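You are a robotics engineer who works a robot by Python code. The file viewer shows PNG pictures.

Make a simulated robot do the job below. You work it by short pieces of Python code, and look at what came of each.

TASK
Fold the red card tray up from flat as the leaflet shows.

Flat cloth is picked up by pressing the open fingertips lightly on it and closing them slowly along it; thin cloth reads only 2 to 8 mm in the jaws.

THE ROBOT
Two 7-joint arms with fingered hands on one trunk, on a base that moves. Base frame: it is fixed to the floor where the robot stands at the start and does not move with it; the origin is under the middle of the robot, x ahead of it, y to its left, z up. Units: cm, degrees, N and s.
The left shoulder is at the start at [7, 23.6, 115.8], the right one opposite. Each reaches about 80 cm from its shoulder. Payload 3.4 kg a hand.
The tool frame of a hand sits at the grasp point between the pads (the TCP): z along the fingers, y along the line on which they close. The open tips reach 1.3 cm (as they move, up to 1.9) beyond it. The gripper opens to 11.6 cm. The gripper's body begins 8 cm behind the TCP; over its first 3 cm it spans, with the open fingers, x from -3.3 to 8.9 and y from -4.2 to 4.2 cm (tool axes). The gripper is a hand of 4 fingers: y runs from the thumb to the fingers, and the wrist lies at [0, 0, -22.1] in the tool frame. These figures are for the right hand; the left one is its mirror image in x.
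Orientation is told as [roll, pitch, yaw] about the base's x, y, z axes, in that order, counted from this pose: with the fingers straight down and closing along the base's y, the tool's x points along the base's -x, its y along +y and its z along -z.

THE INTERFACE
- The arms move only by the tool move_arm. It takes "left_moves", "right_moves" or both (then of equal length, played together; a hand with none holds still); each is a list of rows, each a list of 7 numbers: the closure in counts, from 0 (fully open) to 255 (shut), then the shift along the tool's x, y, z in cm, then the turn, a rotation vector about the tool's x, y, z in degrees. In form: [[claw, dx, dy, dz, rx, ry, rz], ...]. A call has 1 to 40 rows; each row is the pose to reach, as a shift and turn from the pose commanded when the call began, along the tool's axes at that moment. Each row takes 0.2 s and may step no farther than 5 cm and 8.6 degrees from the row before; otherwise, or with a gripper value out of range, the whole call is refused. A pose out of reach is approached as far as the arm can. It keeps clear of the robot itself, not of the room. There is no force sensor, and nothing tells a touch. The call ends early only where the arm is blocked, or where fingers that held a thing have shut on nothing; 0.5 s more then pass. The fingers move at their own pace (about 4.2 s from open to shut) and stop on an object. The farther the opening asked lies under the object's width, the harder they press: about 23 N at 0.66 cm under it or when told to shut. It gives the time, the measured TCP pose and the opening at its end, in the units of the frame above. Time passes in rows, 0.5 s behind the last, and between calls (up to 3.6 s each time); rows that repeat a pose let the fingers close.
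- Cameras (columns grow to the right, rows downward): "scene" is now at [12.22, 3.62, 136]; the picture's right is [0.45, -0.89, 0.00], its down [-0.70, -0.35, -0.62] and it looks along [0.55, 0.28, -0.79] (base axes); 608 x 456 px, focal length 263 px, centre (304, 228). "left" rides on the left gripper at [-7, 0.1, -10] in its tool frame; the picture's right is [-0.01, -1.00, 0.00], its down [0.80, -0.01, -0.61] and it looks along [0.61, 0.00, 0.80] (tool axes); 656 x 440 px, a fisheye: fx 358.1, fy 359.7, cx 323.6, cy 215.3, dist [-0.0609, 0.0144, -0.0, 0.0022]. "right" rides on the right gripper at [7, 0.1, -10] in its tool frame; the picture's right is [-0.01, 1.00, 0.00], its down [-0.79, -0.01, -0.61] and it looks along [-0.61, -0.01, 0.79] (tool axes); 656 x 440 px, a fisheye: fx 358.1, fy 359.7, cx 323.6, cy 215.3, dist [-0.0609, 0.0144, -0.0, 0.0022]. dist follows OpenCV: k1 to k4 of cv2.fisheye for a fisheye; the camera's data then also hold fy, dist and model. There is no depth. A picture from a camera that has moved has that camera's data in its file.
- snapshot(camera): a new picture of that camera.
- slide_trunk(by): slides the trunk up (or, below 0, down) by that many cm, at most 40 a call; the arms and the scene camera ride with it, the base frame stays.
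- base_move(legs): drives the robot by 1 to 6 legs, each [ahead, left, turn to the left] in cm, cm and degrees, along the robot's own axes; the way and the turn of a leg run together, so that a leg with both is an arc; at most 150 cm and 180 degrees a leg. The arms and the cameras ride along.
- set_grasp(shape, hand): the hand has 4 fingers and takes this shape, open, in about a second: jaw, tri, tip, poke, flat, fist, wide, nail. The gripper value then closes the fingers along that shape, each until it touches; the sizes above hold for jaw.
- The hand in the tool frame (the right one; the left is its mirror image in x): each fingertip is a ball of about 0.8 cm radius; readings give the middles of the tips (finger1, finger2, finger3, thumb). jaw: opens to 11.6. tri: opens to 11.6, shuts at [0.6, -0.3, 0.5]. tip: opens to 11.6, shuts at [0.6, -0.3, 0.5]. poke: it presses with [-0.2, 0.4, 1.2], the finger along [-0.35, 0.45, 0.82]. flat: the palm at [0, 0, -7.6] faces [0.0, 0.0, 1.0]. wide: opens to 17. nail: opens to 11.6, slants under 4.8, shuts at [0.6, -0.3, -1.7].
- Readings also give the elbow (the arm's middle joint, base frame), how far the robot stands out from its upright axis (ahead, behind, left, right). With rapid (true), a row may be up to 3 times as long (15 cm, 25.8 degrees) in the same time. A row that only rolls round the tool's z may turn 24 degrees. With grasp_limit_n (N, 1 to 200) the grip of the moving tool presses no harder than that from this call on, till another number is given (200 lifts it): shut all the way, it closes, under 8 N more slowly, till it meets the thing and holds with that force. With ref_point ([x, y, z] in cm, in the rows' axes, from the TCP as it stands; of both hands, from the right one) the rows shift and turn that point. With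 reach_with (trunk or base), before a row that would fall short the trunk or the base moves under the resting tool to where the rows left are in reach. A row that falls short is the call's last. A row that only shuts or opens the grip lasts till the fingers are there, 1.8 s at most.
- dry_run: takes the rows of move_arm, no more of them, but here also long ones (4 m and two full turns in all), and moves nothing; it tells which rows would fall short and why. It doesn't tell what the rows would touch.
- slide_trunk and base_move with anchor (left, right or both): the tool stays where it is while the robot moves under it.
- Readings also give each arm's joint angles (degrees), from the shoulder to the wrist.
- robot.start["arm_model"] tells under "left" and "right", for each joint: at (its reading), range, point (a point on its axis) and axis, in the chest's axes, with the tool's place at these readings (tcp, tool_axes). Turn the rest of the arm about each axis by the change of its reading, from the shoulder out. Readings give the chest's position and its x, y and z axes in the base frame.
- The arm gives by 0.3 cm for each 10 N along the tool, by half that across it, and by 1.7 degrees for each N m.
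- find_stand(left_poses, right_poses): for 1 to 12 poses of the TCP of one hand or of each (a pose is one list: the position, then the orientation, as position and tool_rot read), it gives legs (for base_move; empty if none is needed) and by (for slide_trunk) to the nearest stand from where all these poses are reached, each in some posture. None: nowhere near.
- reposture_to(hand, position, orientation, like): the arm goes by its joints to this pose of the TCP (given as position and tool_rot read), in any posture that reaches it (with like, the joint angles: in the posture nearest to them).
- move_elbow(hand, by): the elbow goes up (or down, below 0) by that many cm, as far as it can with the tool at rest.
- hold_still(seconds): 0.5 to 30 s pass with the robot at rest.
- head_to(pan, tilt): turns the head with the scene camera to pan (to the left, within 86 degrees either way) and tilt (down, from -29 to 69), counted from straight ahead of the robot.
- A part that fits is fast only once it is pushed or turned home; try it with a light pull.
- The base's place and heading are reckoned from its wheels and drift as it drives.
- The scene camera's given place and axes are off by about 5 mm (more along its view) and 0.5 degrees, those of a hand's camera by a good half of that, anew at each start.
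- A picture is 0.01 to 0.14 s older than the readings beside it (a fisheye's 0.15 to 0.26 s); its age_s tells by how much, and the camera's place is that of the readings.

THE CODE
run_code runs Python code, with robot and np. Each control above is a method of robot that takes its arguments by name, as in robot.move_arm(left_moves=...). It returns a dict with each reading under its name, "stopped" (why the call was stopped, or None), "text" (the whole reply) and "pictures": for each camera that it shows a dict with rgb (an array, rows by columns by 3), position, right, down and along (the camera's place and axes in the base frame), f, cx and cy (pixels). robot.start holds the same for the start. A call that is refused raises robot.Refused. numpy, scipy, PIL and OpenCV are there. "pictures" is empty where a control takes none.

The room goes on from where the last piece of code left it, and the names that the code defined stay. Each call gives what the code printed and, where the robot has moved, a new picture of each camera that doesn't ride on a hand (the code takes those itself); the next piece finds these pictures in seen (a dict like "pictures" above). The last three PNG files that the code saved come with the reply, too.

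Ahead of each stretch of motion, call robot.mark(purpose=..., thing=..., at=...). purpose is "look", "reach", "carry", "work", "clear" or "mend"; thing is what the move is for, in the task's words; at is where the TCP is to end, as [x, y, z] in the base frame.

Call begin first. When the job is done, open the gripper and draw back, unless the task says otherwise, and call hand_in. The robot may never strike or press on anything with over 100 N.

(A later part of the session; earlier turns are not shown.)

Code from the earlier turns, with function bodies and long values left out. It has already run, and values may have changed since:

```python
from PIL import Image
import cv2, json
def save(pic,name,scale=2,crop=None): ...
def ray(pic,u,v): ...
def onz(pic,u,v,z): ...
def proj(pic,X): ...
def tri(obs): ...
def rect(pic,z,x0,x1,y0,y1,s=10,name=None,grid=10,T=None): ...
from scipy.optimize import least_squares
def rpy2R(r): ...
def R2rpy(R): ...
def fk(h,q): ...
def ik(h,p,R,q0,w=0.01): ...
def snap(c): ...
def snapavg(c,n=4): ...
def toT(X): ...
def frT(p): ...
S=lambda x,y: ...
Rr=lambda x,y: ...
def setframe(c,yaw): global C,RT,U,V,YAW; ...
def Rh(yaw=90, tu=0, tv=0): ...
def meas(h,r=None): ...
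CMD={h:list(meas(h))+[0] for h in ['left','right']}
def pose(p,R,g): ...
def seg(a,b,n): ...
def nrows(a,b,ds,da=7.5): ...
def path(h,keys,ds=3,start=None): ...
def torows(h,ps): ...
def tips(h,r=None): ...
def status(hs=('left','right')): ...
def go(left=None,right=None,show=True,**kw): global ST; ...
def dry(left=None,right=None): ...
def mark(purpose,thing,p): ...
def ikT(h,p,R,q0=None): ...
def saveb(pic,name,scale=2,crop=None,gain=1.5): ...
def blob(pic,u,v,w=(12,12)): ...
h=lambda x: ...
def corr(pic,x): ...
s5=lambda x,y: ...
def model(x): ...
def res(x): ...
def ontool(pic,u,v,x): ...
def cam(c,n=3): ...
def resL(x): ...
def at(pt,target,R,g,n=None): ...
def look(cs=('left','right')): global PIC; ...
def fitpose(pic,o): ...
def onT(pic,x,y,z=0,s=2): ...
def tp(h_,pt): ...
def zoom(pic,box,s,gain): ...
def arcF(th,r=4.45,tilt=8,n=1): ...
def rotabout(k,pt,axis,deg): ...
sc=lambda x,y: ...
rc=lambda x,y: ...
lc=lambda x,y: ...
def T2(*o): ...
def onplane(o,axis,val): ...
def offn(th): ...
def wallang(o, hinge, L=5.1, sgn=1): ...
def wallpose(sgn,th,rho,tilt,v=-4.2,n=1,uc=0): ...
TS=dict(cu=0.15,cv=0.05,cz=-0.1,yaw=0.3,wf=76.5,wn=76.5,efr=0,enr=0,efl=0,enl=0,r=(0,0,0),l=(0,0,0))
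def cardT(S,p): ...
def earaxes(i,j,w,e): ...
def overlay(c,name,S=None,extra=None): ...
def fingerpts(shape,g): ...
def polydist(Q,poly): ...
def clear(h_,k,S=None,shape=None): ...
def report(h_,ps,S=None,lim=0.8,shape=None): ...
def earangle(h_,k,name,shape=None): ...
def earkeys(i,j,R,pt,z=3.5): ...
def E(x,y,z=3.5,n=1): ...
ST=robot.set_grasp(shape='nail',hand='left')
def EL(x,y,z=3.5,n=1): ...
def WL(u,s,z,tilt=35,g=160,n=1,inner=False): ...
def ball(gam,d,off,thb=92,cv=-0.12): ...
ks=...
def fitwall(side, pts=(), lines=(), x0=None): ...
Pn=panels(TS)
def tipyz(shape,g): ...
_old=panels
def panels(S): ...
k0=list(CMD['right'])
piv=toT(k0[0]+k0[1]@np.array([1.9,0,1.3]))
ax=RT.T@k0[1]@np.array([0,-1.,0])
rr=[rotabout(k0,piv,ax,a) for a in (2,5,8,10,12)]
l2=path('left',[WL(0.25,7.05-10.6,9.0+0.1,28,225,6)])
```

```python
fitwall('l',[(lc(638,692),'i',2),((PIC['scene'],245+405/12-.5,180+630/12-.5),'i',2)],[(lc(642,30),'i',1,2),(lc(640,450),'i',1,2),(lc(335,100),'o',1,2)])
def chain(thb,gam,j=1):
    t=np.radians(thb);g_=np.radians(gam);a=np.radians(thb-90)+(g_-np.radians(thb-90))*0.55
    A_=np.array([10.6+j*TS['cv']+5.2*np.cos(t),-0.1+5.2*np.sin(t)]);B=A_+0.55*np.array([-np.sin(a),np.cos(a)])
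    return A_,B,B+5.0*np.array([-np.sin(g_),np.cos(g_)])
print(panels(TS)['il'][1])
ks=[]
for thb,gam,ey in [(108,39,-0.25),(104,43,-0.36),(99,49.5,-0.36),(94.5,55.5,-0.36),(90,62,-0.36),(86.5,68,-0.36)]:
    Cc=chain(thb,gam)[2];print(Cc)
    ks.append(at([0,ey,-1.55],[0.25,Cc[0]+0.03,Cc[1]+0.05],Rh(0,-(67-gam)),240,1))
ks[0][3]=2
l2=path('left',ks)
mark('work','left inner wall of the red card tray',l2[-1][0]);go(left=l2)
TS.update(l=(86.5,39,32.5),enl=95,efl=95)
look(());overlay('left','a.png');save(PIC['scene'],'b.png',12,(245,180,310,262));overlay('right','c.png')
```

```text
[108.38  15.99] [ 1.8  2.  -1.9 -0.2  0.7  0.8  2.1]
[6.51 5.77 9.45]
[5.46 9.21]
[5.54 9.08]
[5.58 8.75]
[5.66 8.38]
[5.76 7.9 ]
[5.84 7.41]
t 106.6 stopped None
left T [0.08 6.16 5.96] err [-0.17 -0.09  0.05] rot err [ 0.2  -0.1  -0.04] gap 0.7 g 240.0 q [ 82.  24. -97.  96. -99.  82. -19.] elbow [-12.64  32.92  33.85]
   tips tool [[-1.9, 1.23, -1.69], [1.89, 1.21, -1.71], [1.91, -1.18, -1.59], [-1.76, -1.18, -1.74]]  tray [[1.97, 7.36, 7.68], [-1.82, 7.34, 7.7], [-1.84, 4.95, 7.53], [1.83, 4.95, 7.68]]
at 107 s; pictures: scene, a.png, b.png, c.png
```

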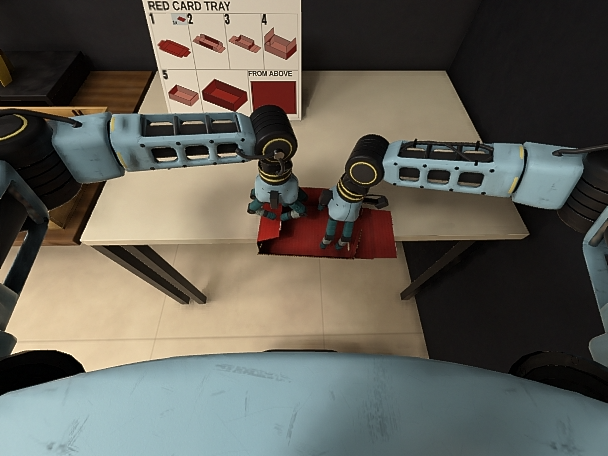

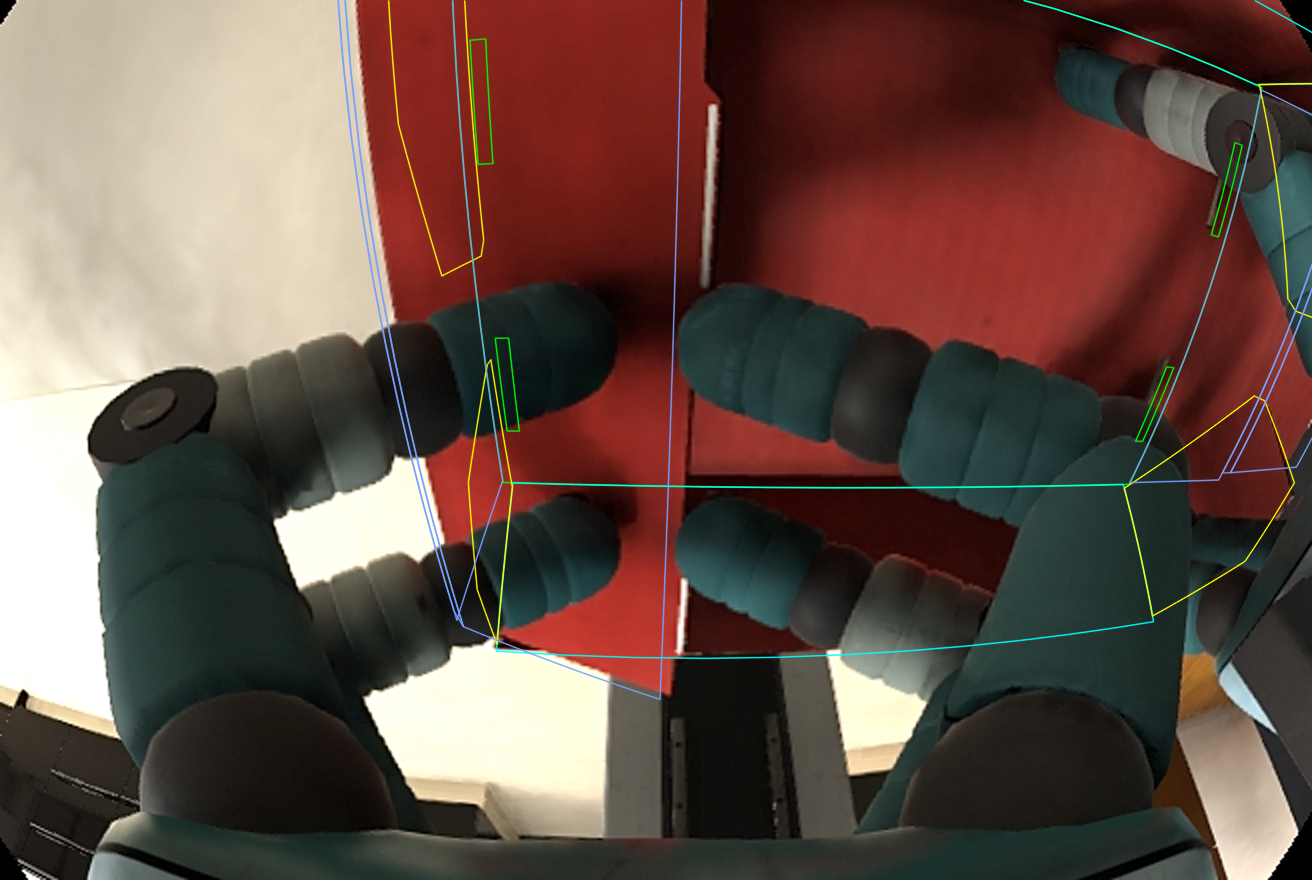

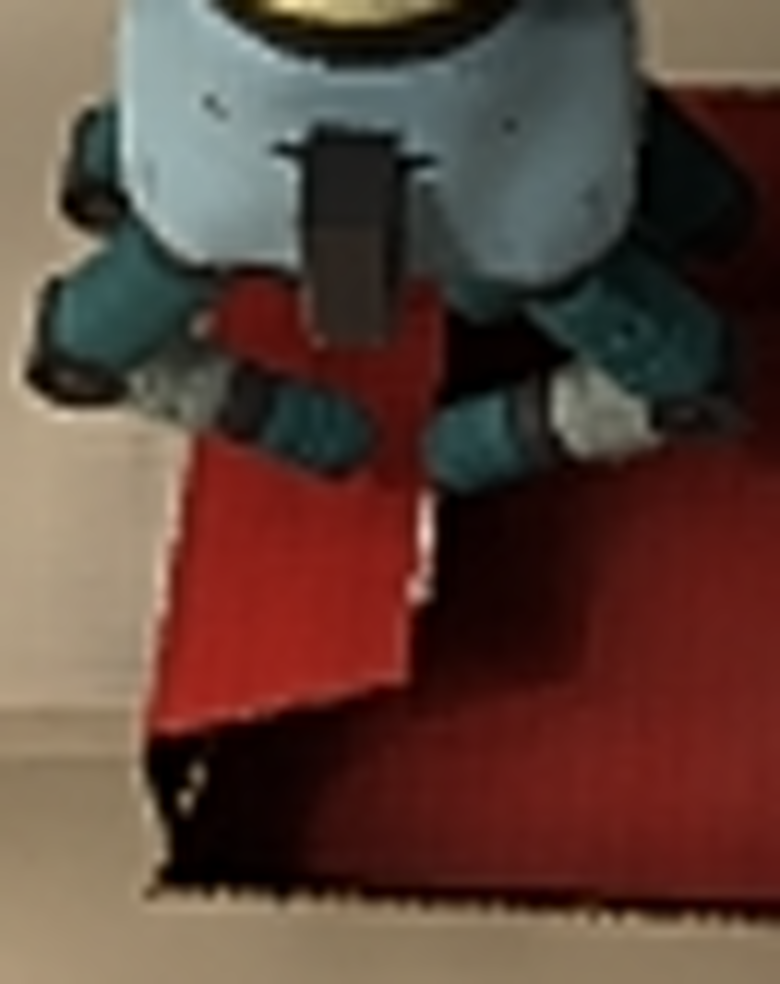

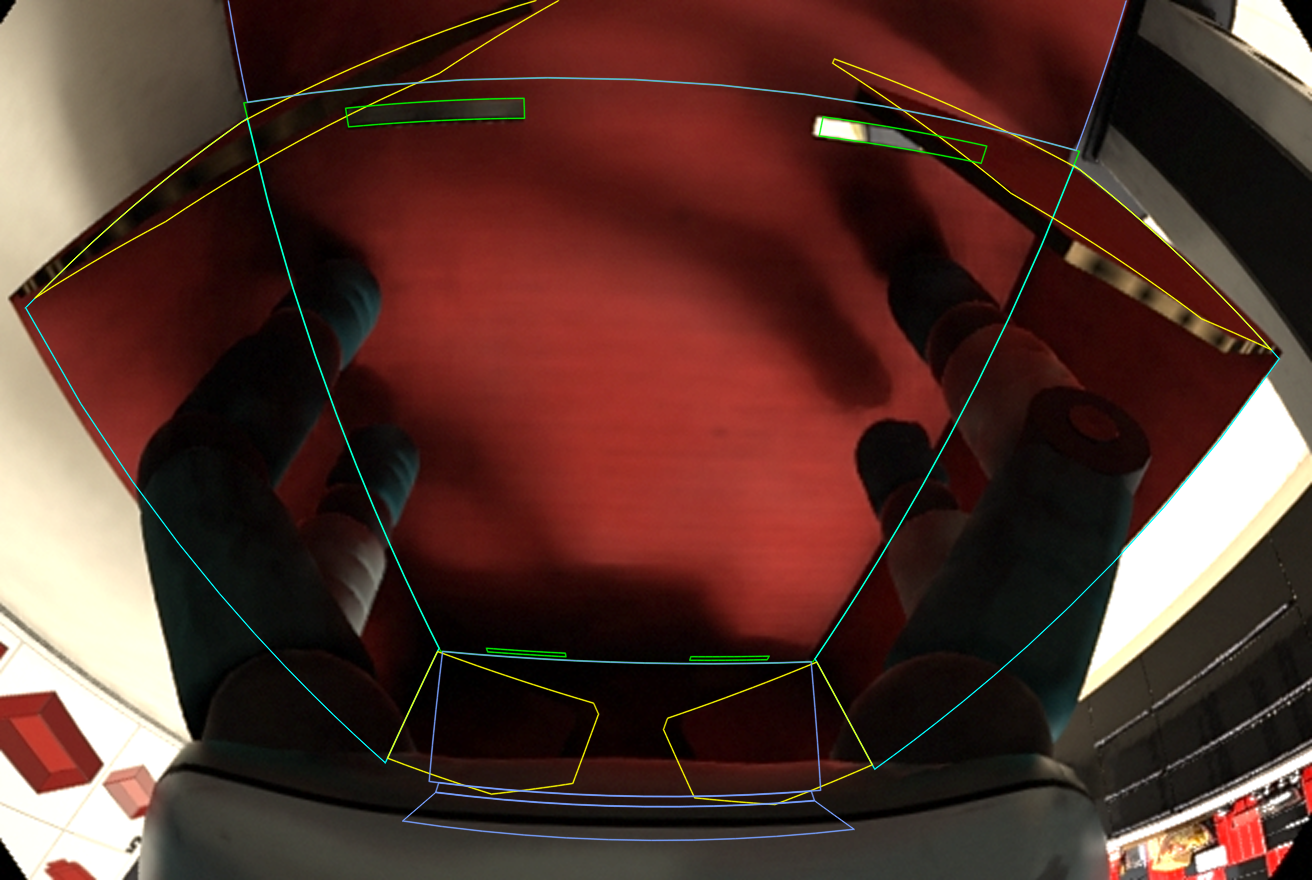

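```python
sz=lambda x,y:(PIC['scene'],245+x/12-.5,180+y/12-.5)
fitwall('l',[(lc(672,697),'i',2),(sz(405,680),'i',2),(sz(155,735),'i',3)],[(lc(706,30),'i',1,2),(lc(688,450),'i',1,2)])
def dark(c,box,s,gain,name,n=10):
    ps=[snap(c) for _ in range(n)];im=np.mean([q['rgb'] for q in ps],0)[box[1]:box[3],box[0]:box[2]].astype(np.float32)
    im=cv2.resize(im,None,fx=s,fy=s,interpolation=cv2.INTER_CUBIC);Image.fromarray((255*np.clip(im/255*gain,0,1)**0.6).astype(np.uint8)).save(name)
dark('right',(180,280,460,400),5,8,'a.png')
dark('scene',(245,180,310,262),12,4,'b.png')
for e in (90,100,110,120):
    Pn=panels(dict(TS,efl=e,enl=e));print(e,[((proj(PIC['right'],frT(Pn[n][i]))[0]-[180,280])*5).round() for n in ('efl','enl') for i in (2,3)])
```

```text
[89.17 69.39] [ 0.2  0.1 -0.3  0.7 -0.5 -0.   0.5  0.1]
90 [array([596., 395.]), array([533., 565.]), array([752., 433.]), array([827., 600.])]
100 [array([588., 369.]), array([522., 546.]), array([765., 408.]), array([844., 582.])]
110 [array([566., 336.]), array([496., 520.]), array([792., 376.]), array([876., 557.])]
120 [array([528., 298.]), array([454., 488.]), array([835., 338.]), array([924., 525.])]
at 107 s; pictures: a.png, b.png
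```

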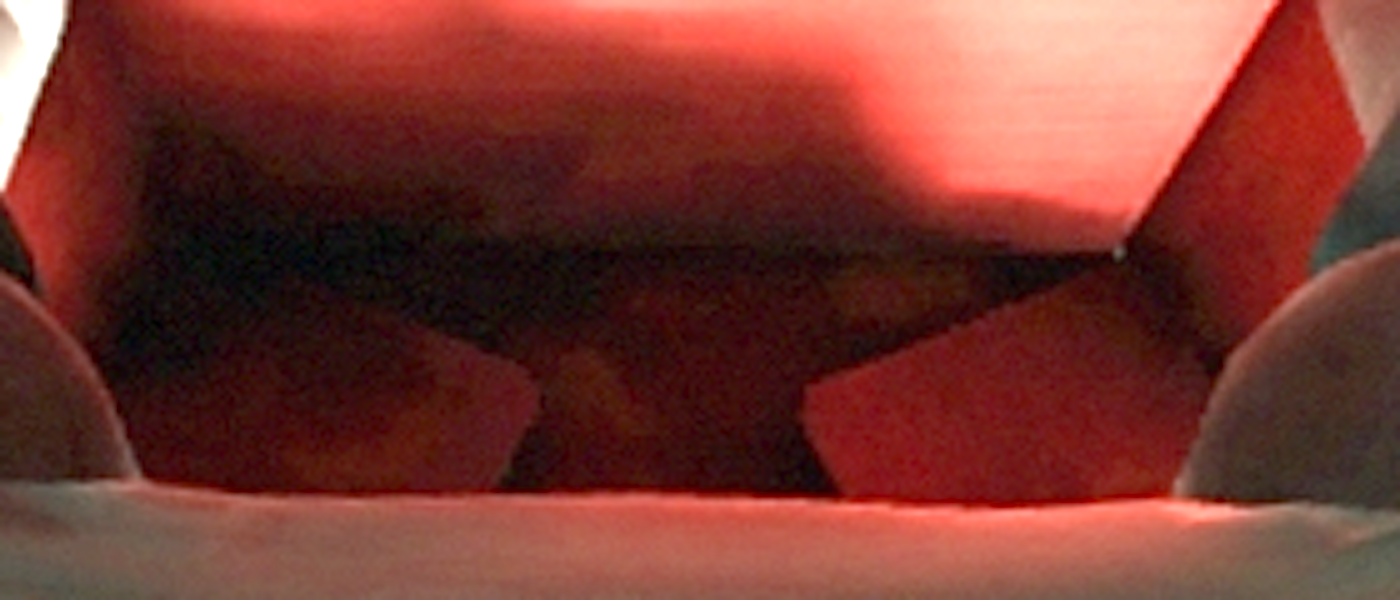

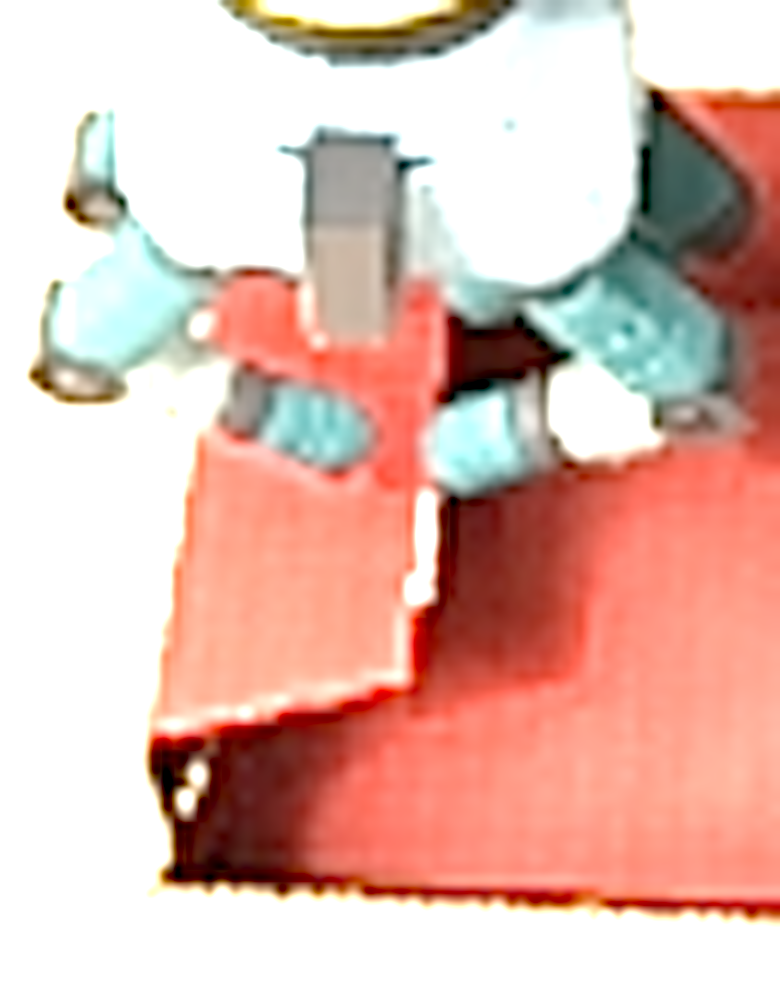

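```python
def WO(v,z,T,g,n=1,inner=False,u=0.2):
    y,zz=tipyz('nail',g);return at([0,-y if inner else y,zz],[u,v+0.07,z],Rh(0,-T),g,n)
l2=path('left',[WO(7.35,7.65,4,218,2),WO(7.3,7.2,7,218),WO(7.3,6.75,9,218),WO(7.45,6.4,10,218),WO(7.8,6.35,9,228),WO(8.2,6.4,6,236)])
mark('work','left inner wall of the red card tray',l2[-1][0]);go(left=l2)
TS.update(l=(88,53,43),enl=108,efl=108,wn=78,wf=78)
look(());overlay('left','a.png');save(PIC['scene'],'b.png',12,(245,180,310,262));dark('right',(180,280,460,400),5,8,'c.png')
```

```text
t 108.6 stopped None
left T [0.04 6.59 4.8 ] err [-0.16 -0.28 -0.02] rot err [-0.1  -0.    0.26] gap 1.13 g 236.0 q [ 79.  30. -96.  99. -99.  75. -22.] elbow [-14.1   35.54  32.41]
   tips tool [[-1.9, 0.87, -2.11], [1.92, 1.12, -2.05], [1.84, -1.15, -1.94], [-1.79, -1.14, -1.97]]  tray [[1.93, 7.69, 6.81], [-1.89, 7.91, 6.72], [-1.8, 5.64, 6.85], [1.83, 5.67, 6.88]]
at 109 s; pictures: scene, a.png, b.png, c.png
```

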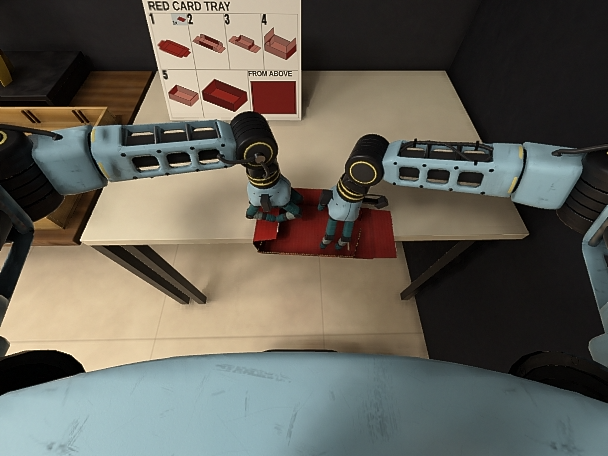

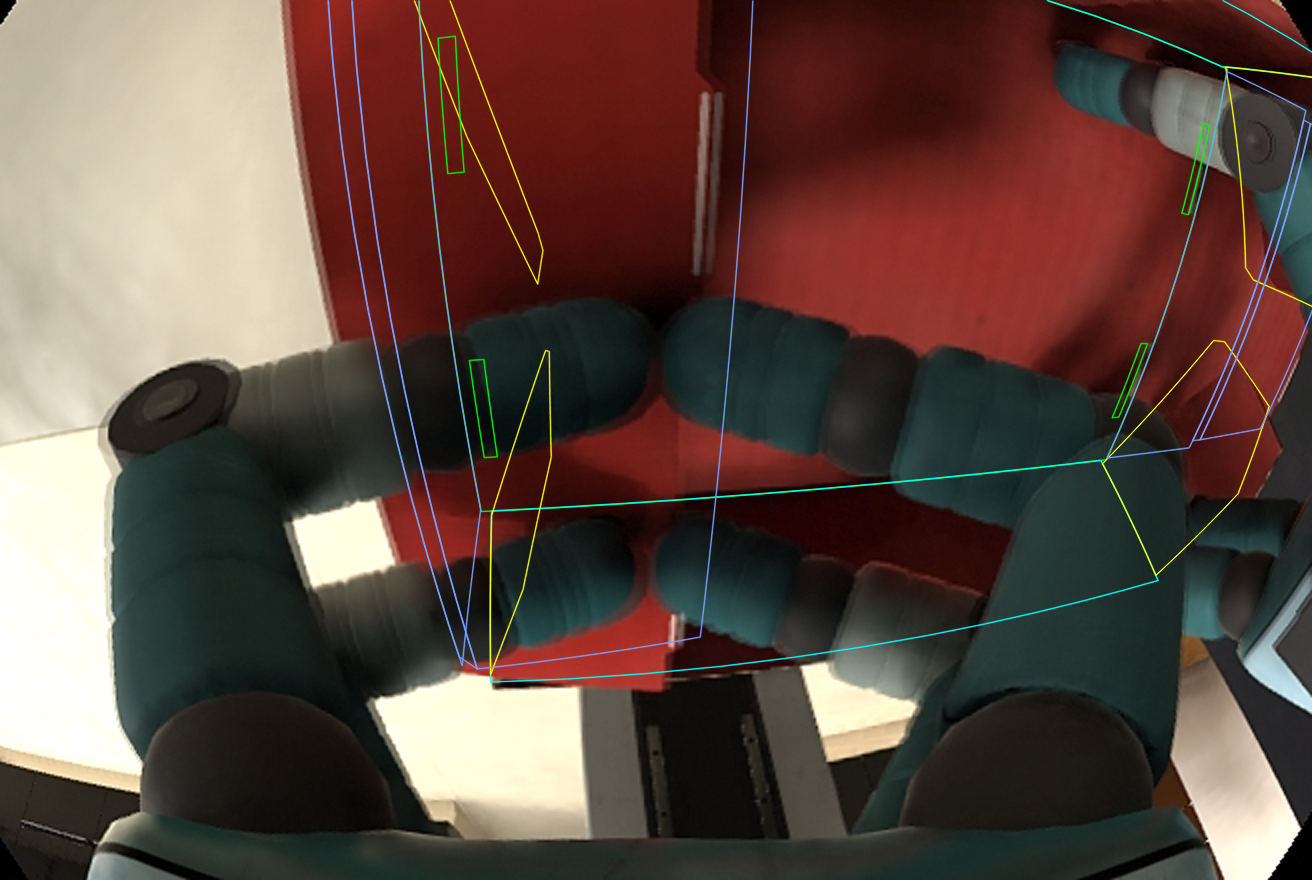

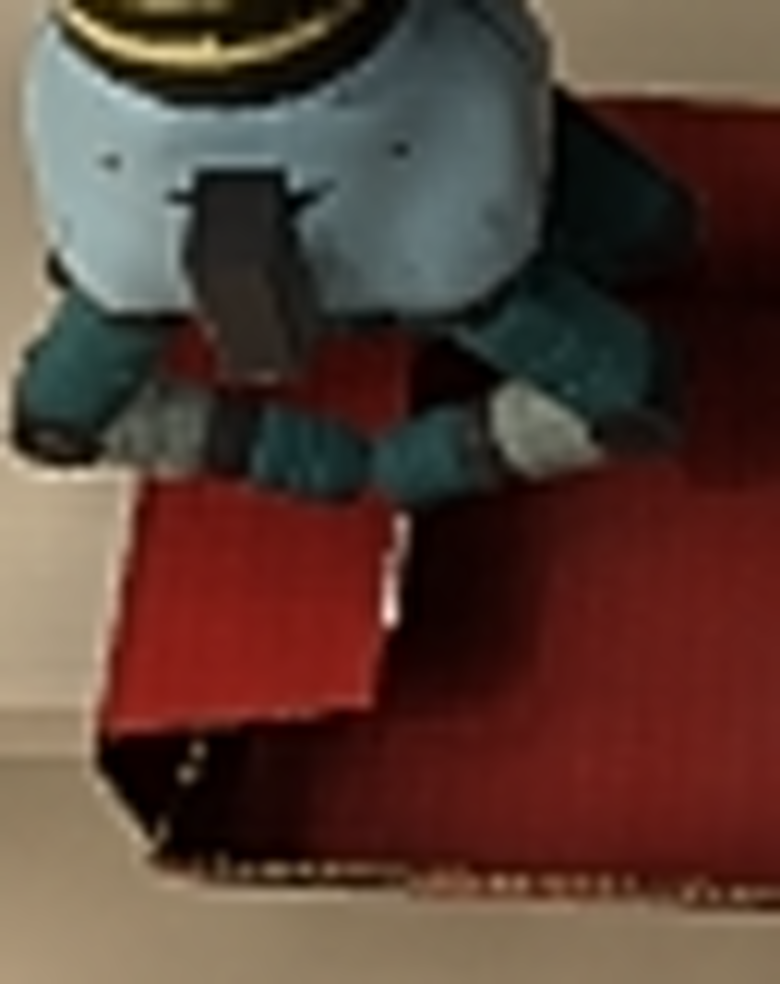

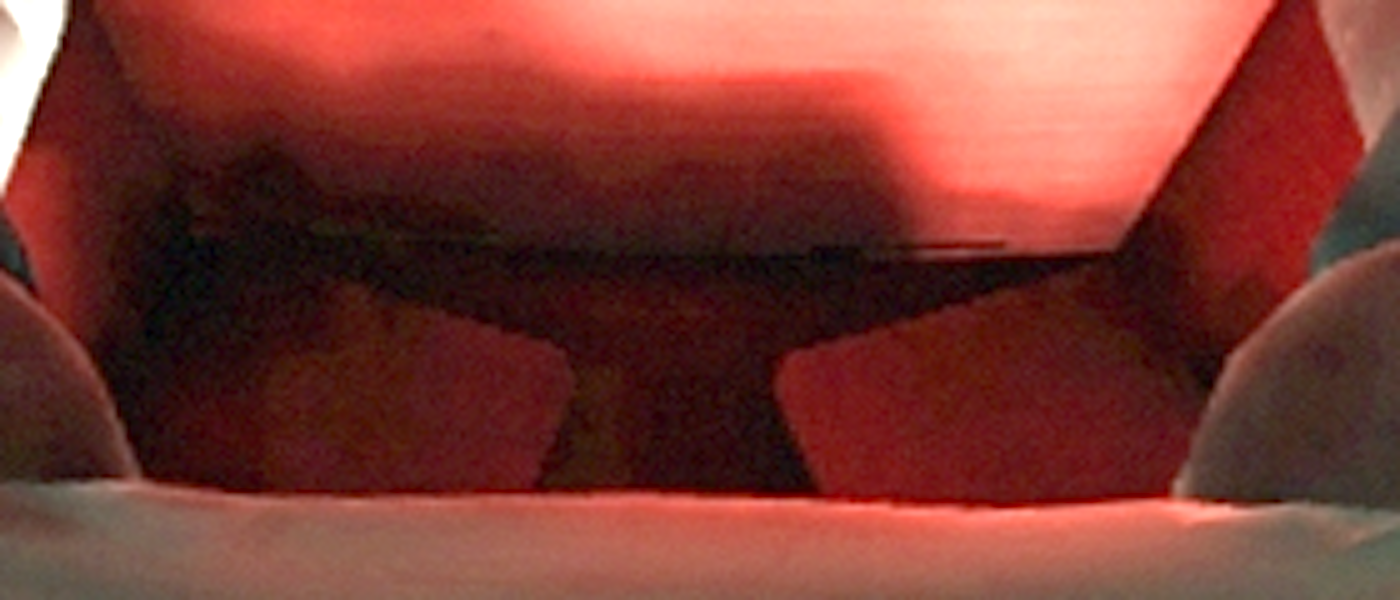

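```python
ST=robot.snapshot(camera='left') if 'left_position' in robot.snapshot(camera='left') else ST
look(());saveb(PIC['left'],'a.png',2,gain=1.6);dark('scene',(245,180,310,262),12,1.6,'b.png');overlay('right','c.png',dict(TS,wn=73,wf=75,l=(80,52,43)))
status(['left'])
```

```text
t 108.6 stopped None
left T [0.04 6.59 4.8 ] err [-0.16 -0.28 -0.02] rot err [-0.1  -0.    0.26] gap 1.13 g 236.0 q [ 79.  30. -96.  99. -99.  75. -22.] elbow [-14.1   35.54  32.41]
   tips tool [[-1.9, 0.87, -2.11], [1.92, 1.12, -2.05], [1.84, -1.15, -1.94], [-1.79, -1.14, -1.97]]  tray [[1.93, 7.69, 6.81], [-1.89, 7.91, 6.72], [-1.8, 5.64, 6.85], [1.83, 5.67, 6.88]]
at 109 s; pictures: a.png, b.png, c.png
```

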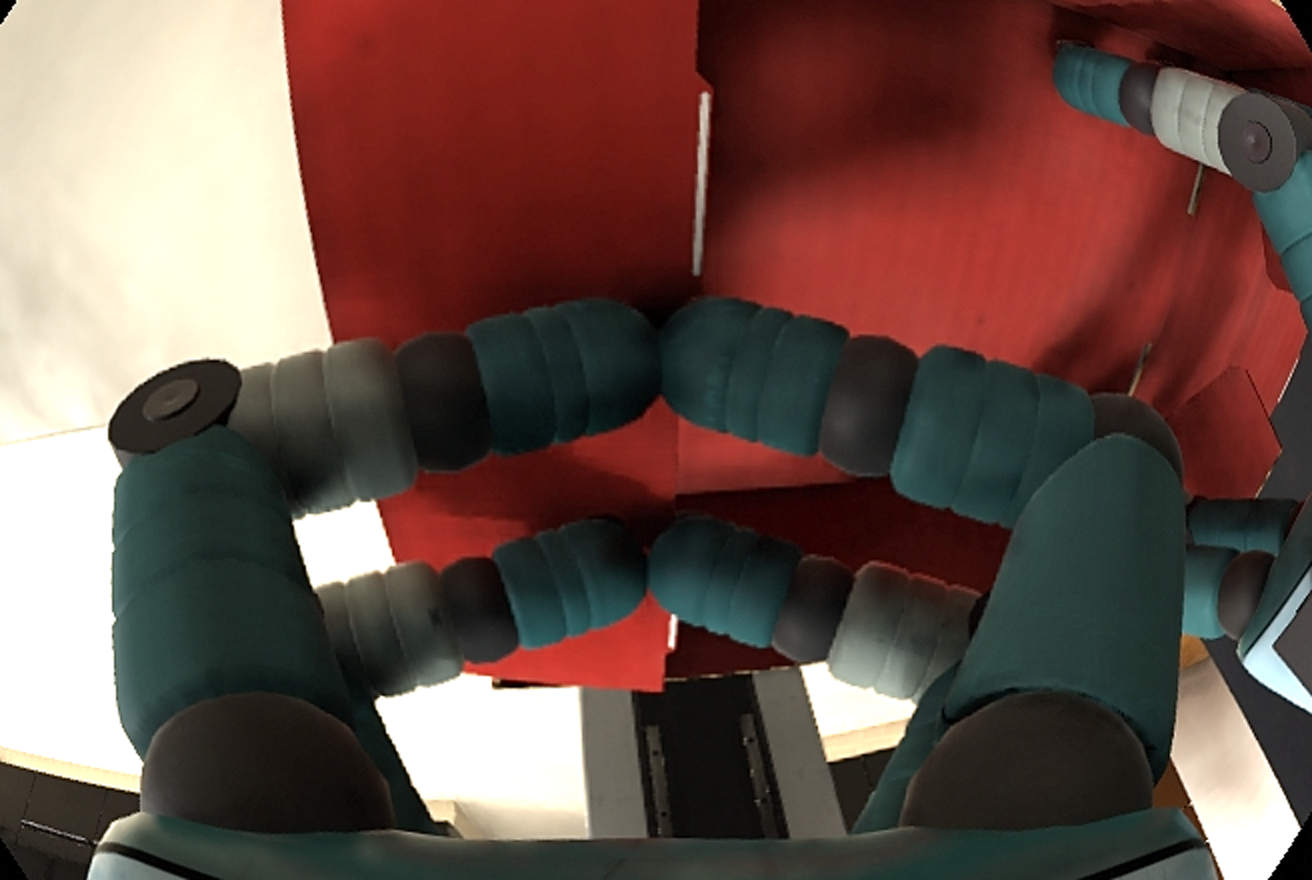

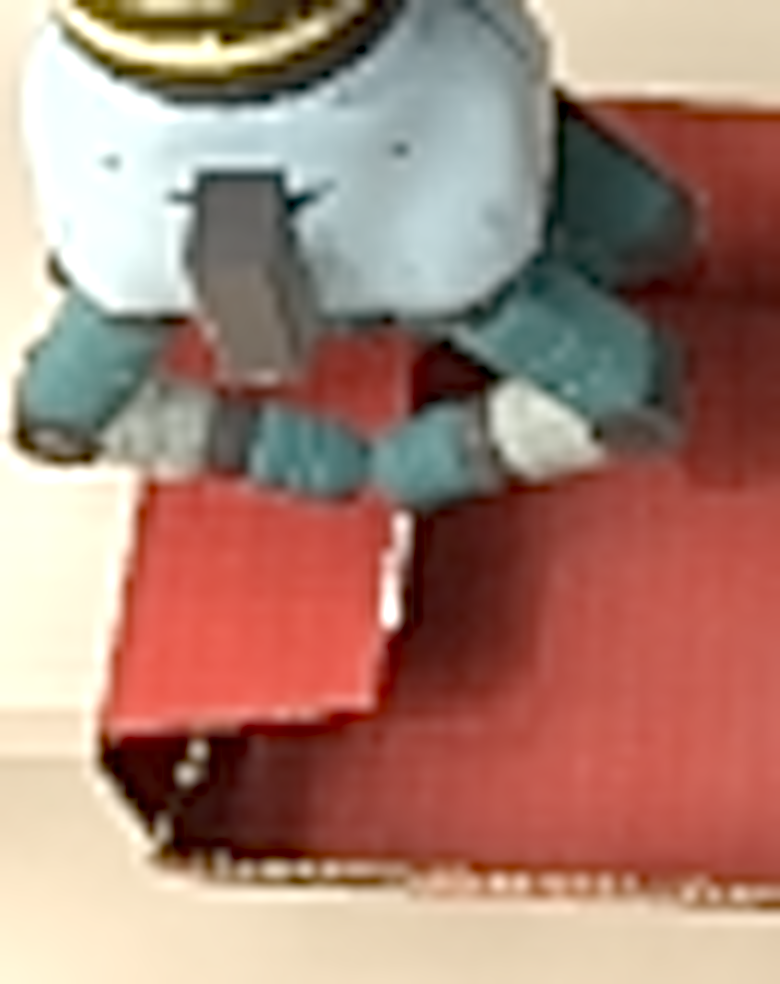

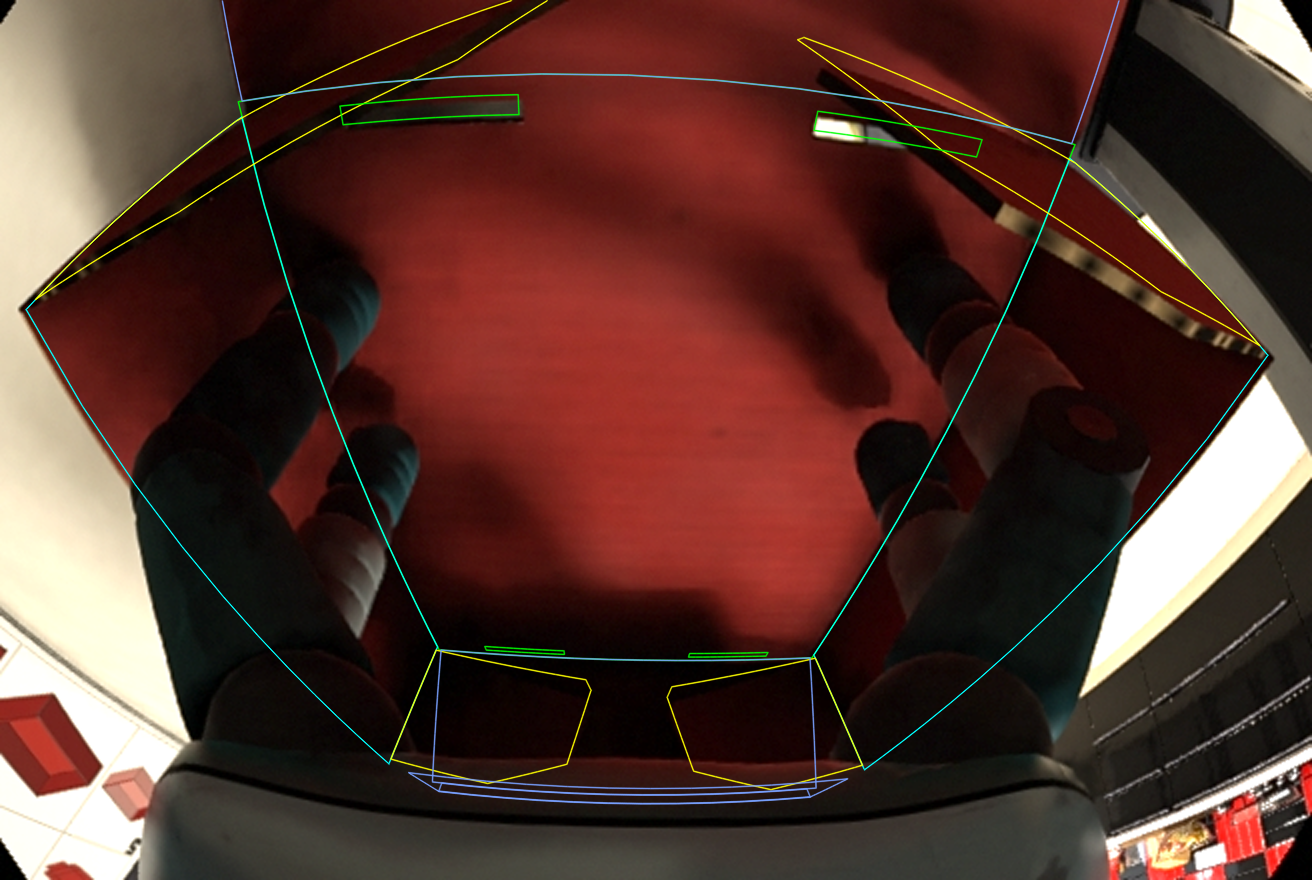

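```python
TS.update(wn=73,wf=75,cv=-0.05,l=(80,50,42))
fitwall('l',[(lc(663,692),'i',2),(sz(372,705),'i',2),(sz(108,738),'i',3)],[(lc(698,30),'i',1,2),(lc(679,450),'i',1,2),(lc(296,100),'o',1,2),(lc(390,520),'o',1,2)])
print(chain(TS['l'][0],sum(TS['l'])-90))
def fitear(name,xy,w,idx=2):
    uv=np.array(xy)/5+[180,280]-0.4
    f=lambda x:proj(PIC['right'],frT(panels(dict(TS,**{name:x[0],'w'+name[1]:x[1]}))[name][idx]))[0]-uv
    s=least_squares(f,[105,w],diff_step=1e-2);s2=least_squares(lambda x:f([x[0],w]),[105],diff_step=1e-2)
    print(name,s.x,'fixed w',s2.x,s2.fun,'high pt',panels(dict(TS,**{name:s2.x[0],'w'+name[1]:w}))[name][4])
fitear('efl',(562,345),75);fitear('enl',(783,357),73)
print(onplane(sz(197,752),2,5.4),onplane(sz(165,830),2,4.85))
```

```text
[81.87 87.46] [ 2.4  0.7  0.6  0.6  0.1 -0.4  3.   2.5  5.4  5.5]
(array([11.29,  5.05]), array([10.93,  5.47]), array([6.02, 6.39]))
efl [109.54  71.61] fixed w [106.78] [ 3.67 -2.81] high pt [4.56 9.07 5.36]
enl [109.99  70.22] fixed w [108.51] [-2.87 -2.85] high pt [-4.79  8.95  5.44]
[-6.97  9.32  5.4 ] [-8.28  9.8   4.85]
at 109 s; pictures: none, as the robot has not moved
```

```python
l2=path('left',[WO(8.0,6.8,10,222,2),WO(8.1,7.4,17,222),WO(8.3,7.8,24,222),WO(8.6,7.85,31,222),WO(9.3,7.35,34,222),WO(10.0,6.85,33,222)])
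mark('work','left inner wall of the red card tray',l2[-1][0]);go(left=l2)
TS.update(l=(89,32,26),enl=102,efl=102,wn=70,wf=72)
look(());overlay('left','a.png');dark('scene',(245,180,310,262),12,1.6,'b.png',4);dark('right',(180,280,460,400),5,8,'c.png')
```

```text
t 111.2 stopped None
left T [-0.09  7.67  6.17] err [-0.29 -0.16 -0.08] rot err [-0.   -0.2  -0.04] gap 1.43 g 222.0 q [ 68.  48. -86. 104. -85.  56. -44.] elbow [-19.82  42.12  30.03]
   tips tool [[-1.86, 1.13, -2.12], [1.92, 1.12, -2.05], [1.84, -1.29, -2.01], [-1.84, -1.27, -2.09]]  tray [[1.77, 9.78, 7.34], [-2.01, 9.73, 7.28], [-1.94, 7.69, 8.56], [1.74, 7.75, 8.62]]
at 111 s; pictures: scene, a.png, b.png, c.png
```

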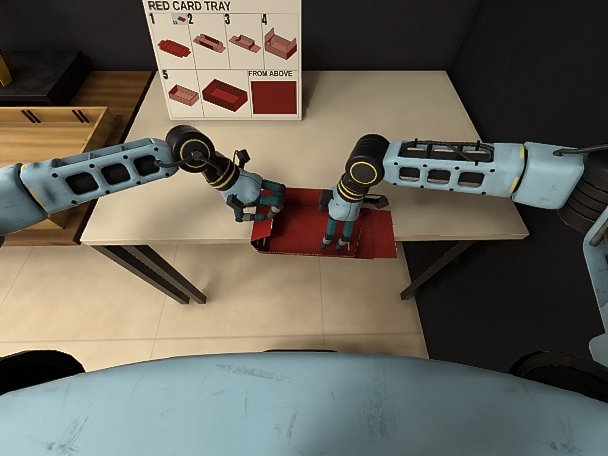

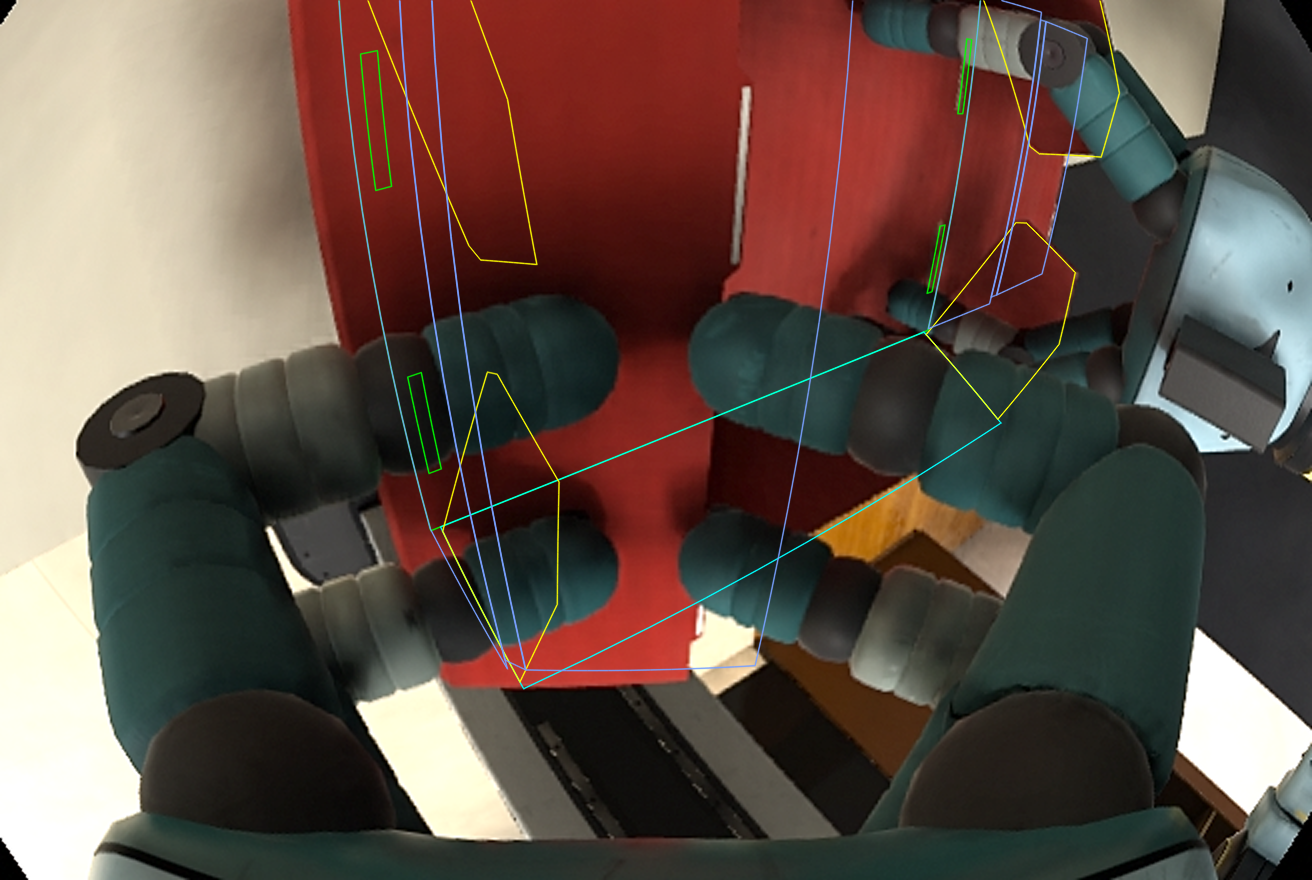

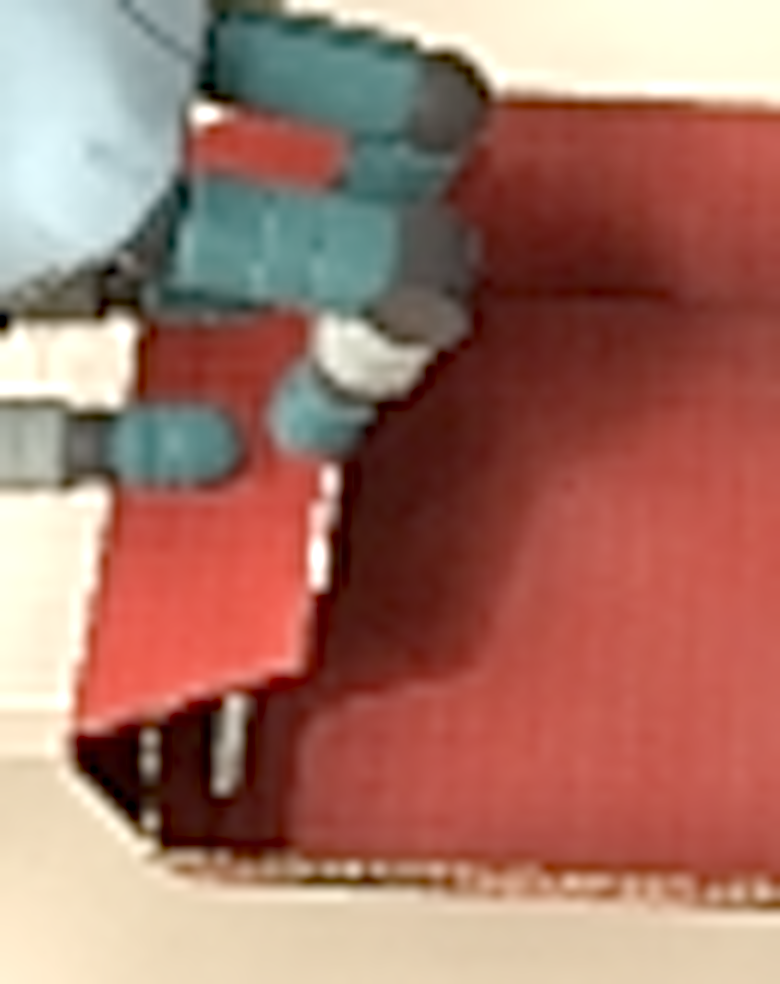

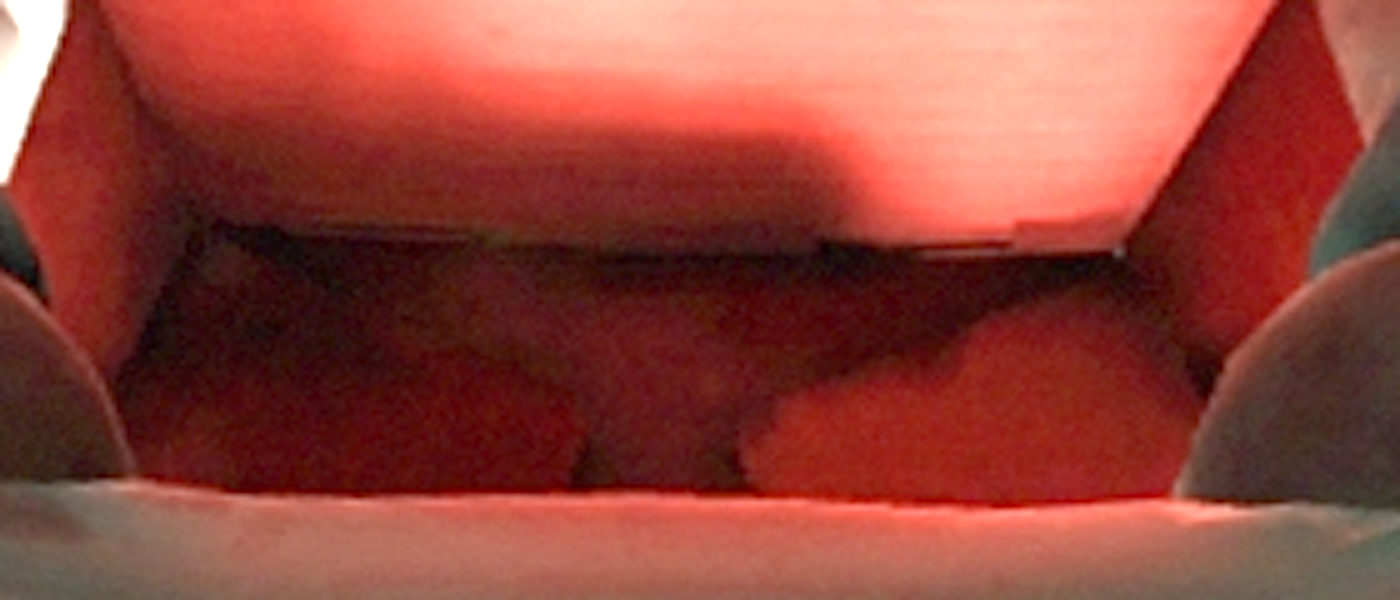

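```python
TS.update(wn=73,wf=75,l=(75,42,35),enl=88,efl=88)
print(T2(lc(687,680),sz(305,670)),T2(lc(445,687),sz(76,737)))
fitwall('l',[(lc(687,680),'i',2),(sz(305,670),'i',2),(sz(76,737),'i',3),(lc(445,687),'i',3)],[(lc(742,30),'i',1,2),(lc(712,450),'i',1,2),(lc(303,100),'o',1,2)])
print(chain(TS['l'][0],sum(TS['l'])-90))
pB,RB=meas('left')
for n,xy,x in [('o',(555,358),-1.9),('o',(568,563),1.9),('i',(753,357),-1.9),('i',(729,562),1.9)]: t=ontool(PIC['left'],h(xy[0]),h(xy[1]),x);print(n,t,toT(pB+RB@t))
overlay('left','a.png')
```

```text
(array([-6.5 ,  7.42,  7.76]), 0.17) (array([-6.64, 11.91,  5.11]), 0.25)
[72.58 77.82] [ 2.2  0.1 -1.3  0.1 -1.3 -0.2  7.6  1.4  1.3  0.8  5.7]
(array([12.11,  4.86]), array([11.87,  5.36]), array([7.52, 7.83]))
o [-1.9   1.13 -2.04] [1.81 9.73 7.28]
o [ 1.9   1.2  -1.99] [-1.99  9.77  7.19]
i [-1.9  -1.34 -1.98] [1.8  7.63 8.57]
i [ 1.9  -1.36 -1.96] [-2.    7.6   8.55]
at 111 s; pictures: a.png
```

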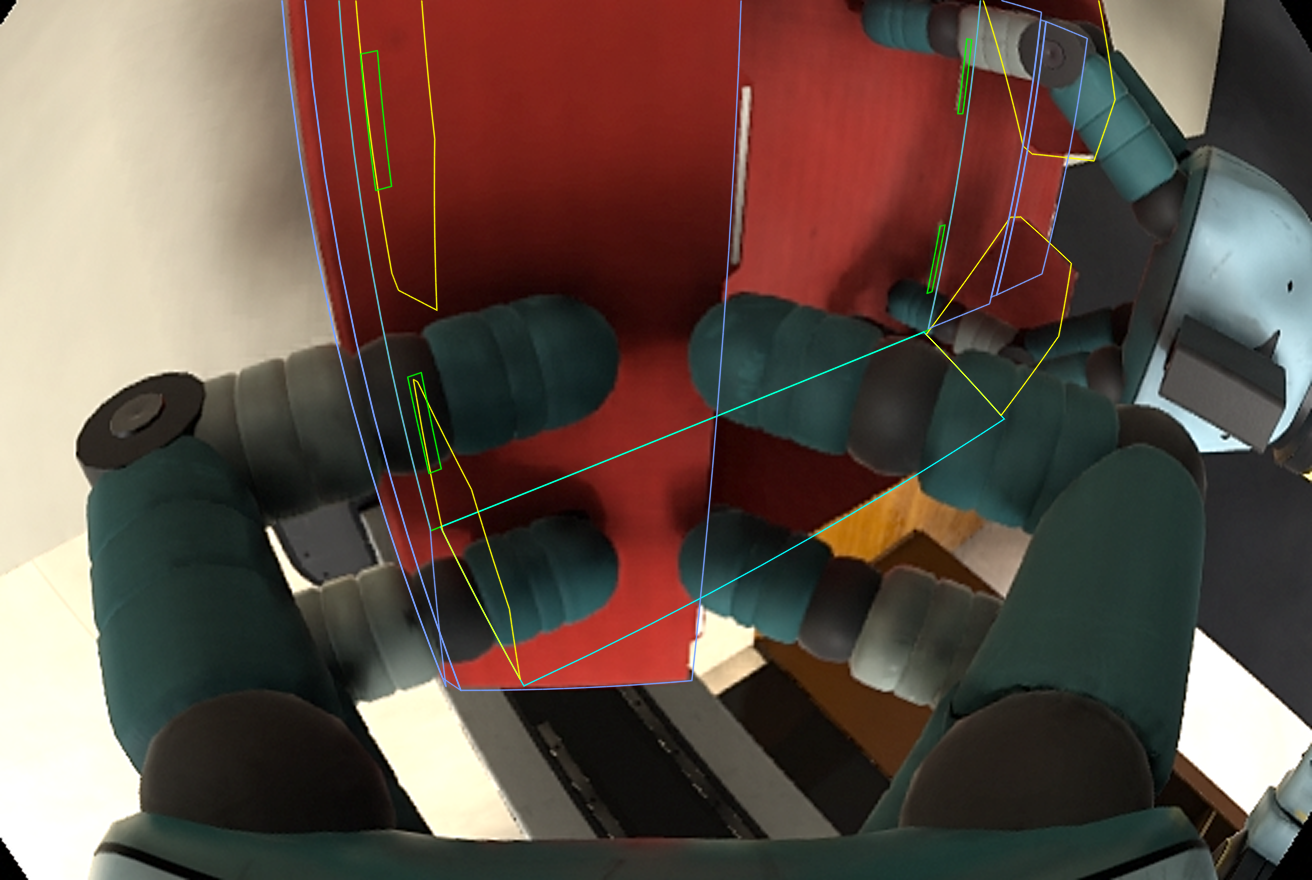

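```python
def HP(pt,v,z,T,g,n=1,u=0.25): return at([0,pt[0],pt[1]],[u,v+0.14,z+0.06],Rh(0,-T),g,n)
l2=path('left',[HP((1.17,-2.03),9.75,7.27,40,222,1),HP((0.82,-2.05),9.75,7.27,40,255,3),HP((0.82,-2.05),9.72,7.3,32,255,2),HP((-0.82,-2.05),8.3,8.1,25,255,1),HP((-0.82,-2.05),8.15,7.95,18,255,1)])
mark('work','left inner wall of the red card tray',l2[-1][0]);go(left=l2)
look(());overlay('left','a.png');dark('scene',(245,180,310,262),12,1.6,'b.png',4)
```

```text
t 113.3 stopped None
left T [0.   8.42 5.84] err [-0.25 -0.02  0.04] rot err [-0.1  -0.    0.16] gap 0.0 g 255.0 q [ 76.  41. -92. 104. -94.  66. -32.] elbow [-17.05  40.05  31.89]
   tips tool [[-1.88, 0.51, -1.76], [1.94, 0.66, -1.72], [2.0, -0.59, -1.67], [-1.87, -0.73, -1.76]]  tray [[1.88, 9.46, 7.36], [-1.94, 9.58, 7.27], [-2.0, 8.37, 7.61], [1.87, 8.28, 7.74]]
at 113 s; pictures: scene, a.png, b.png
```

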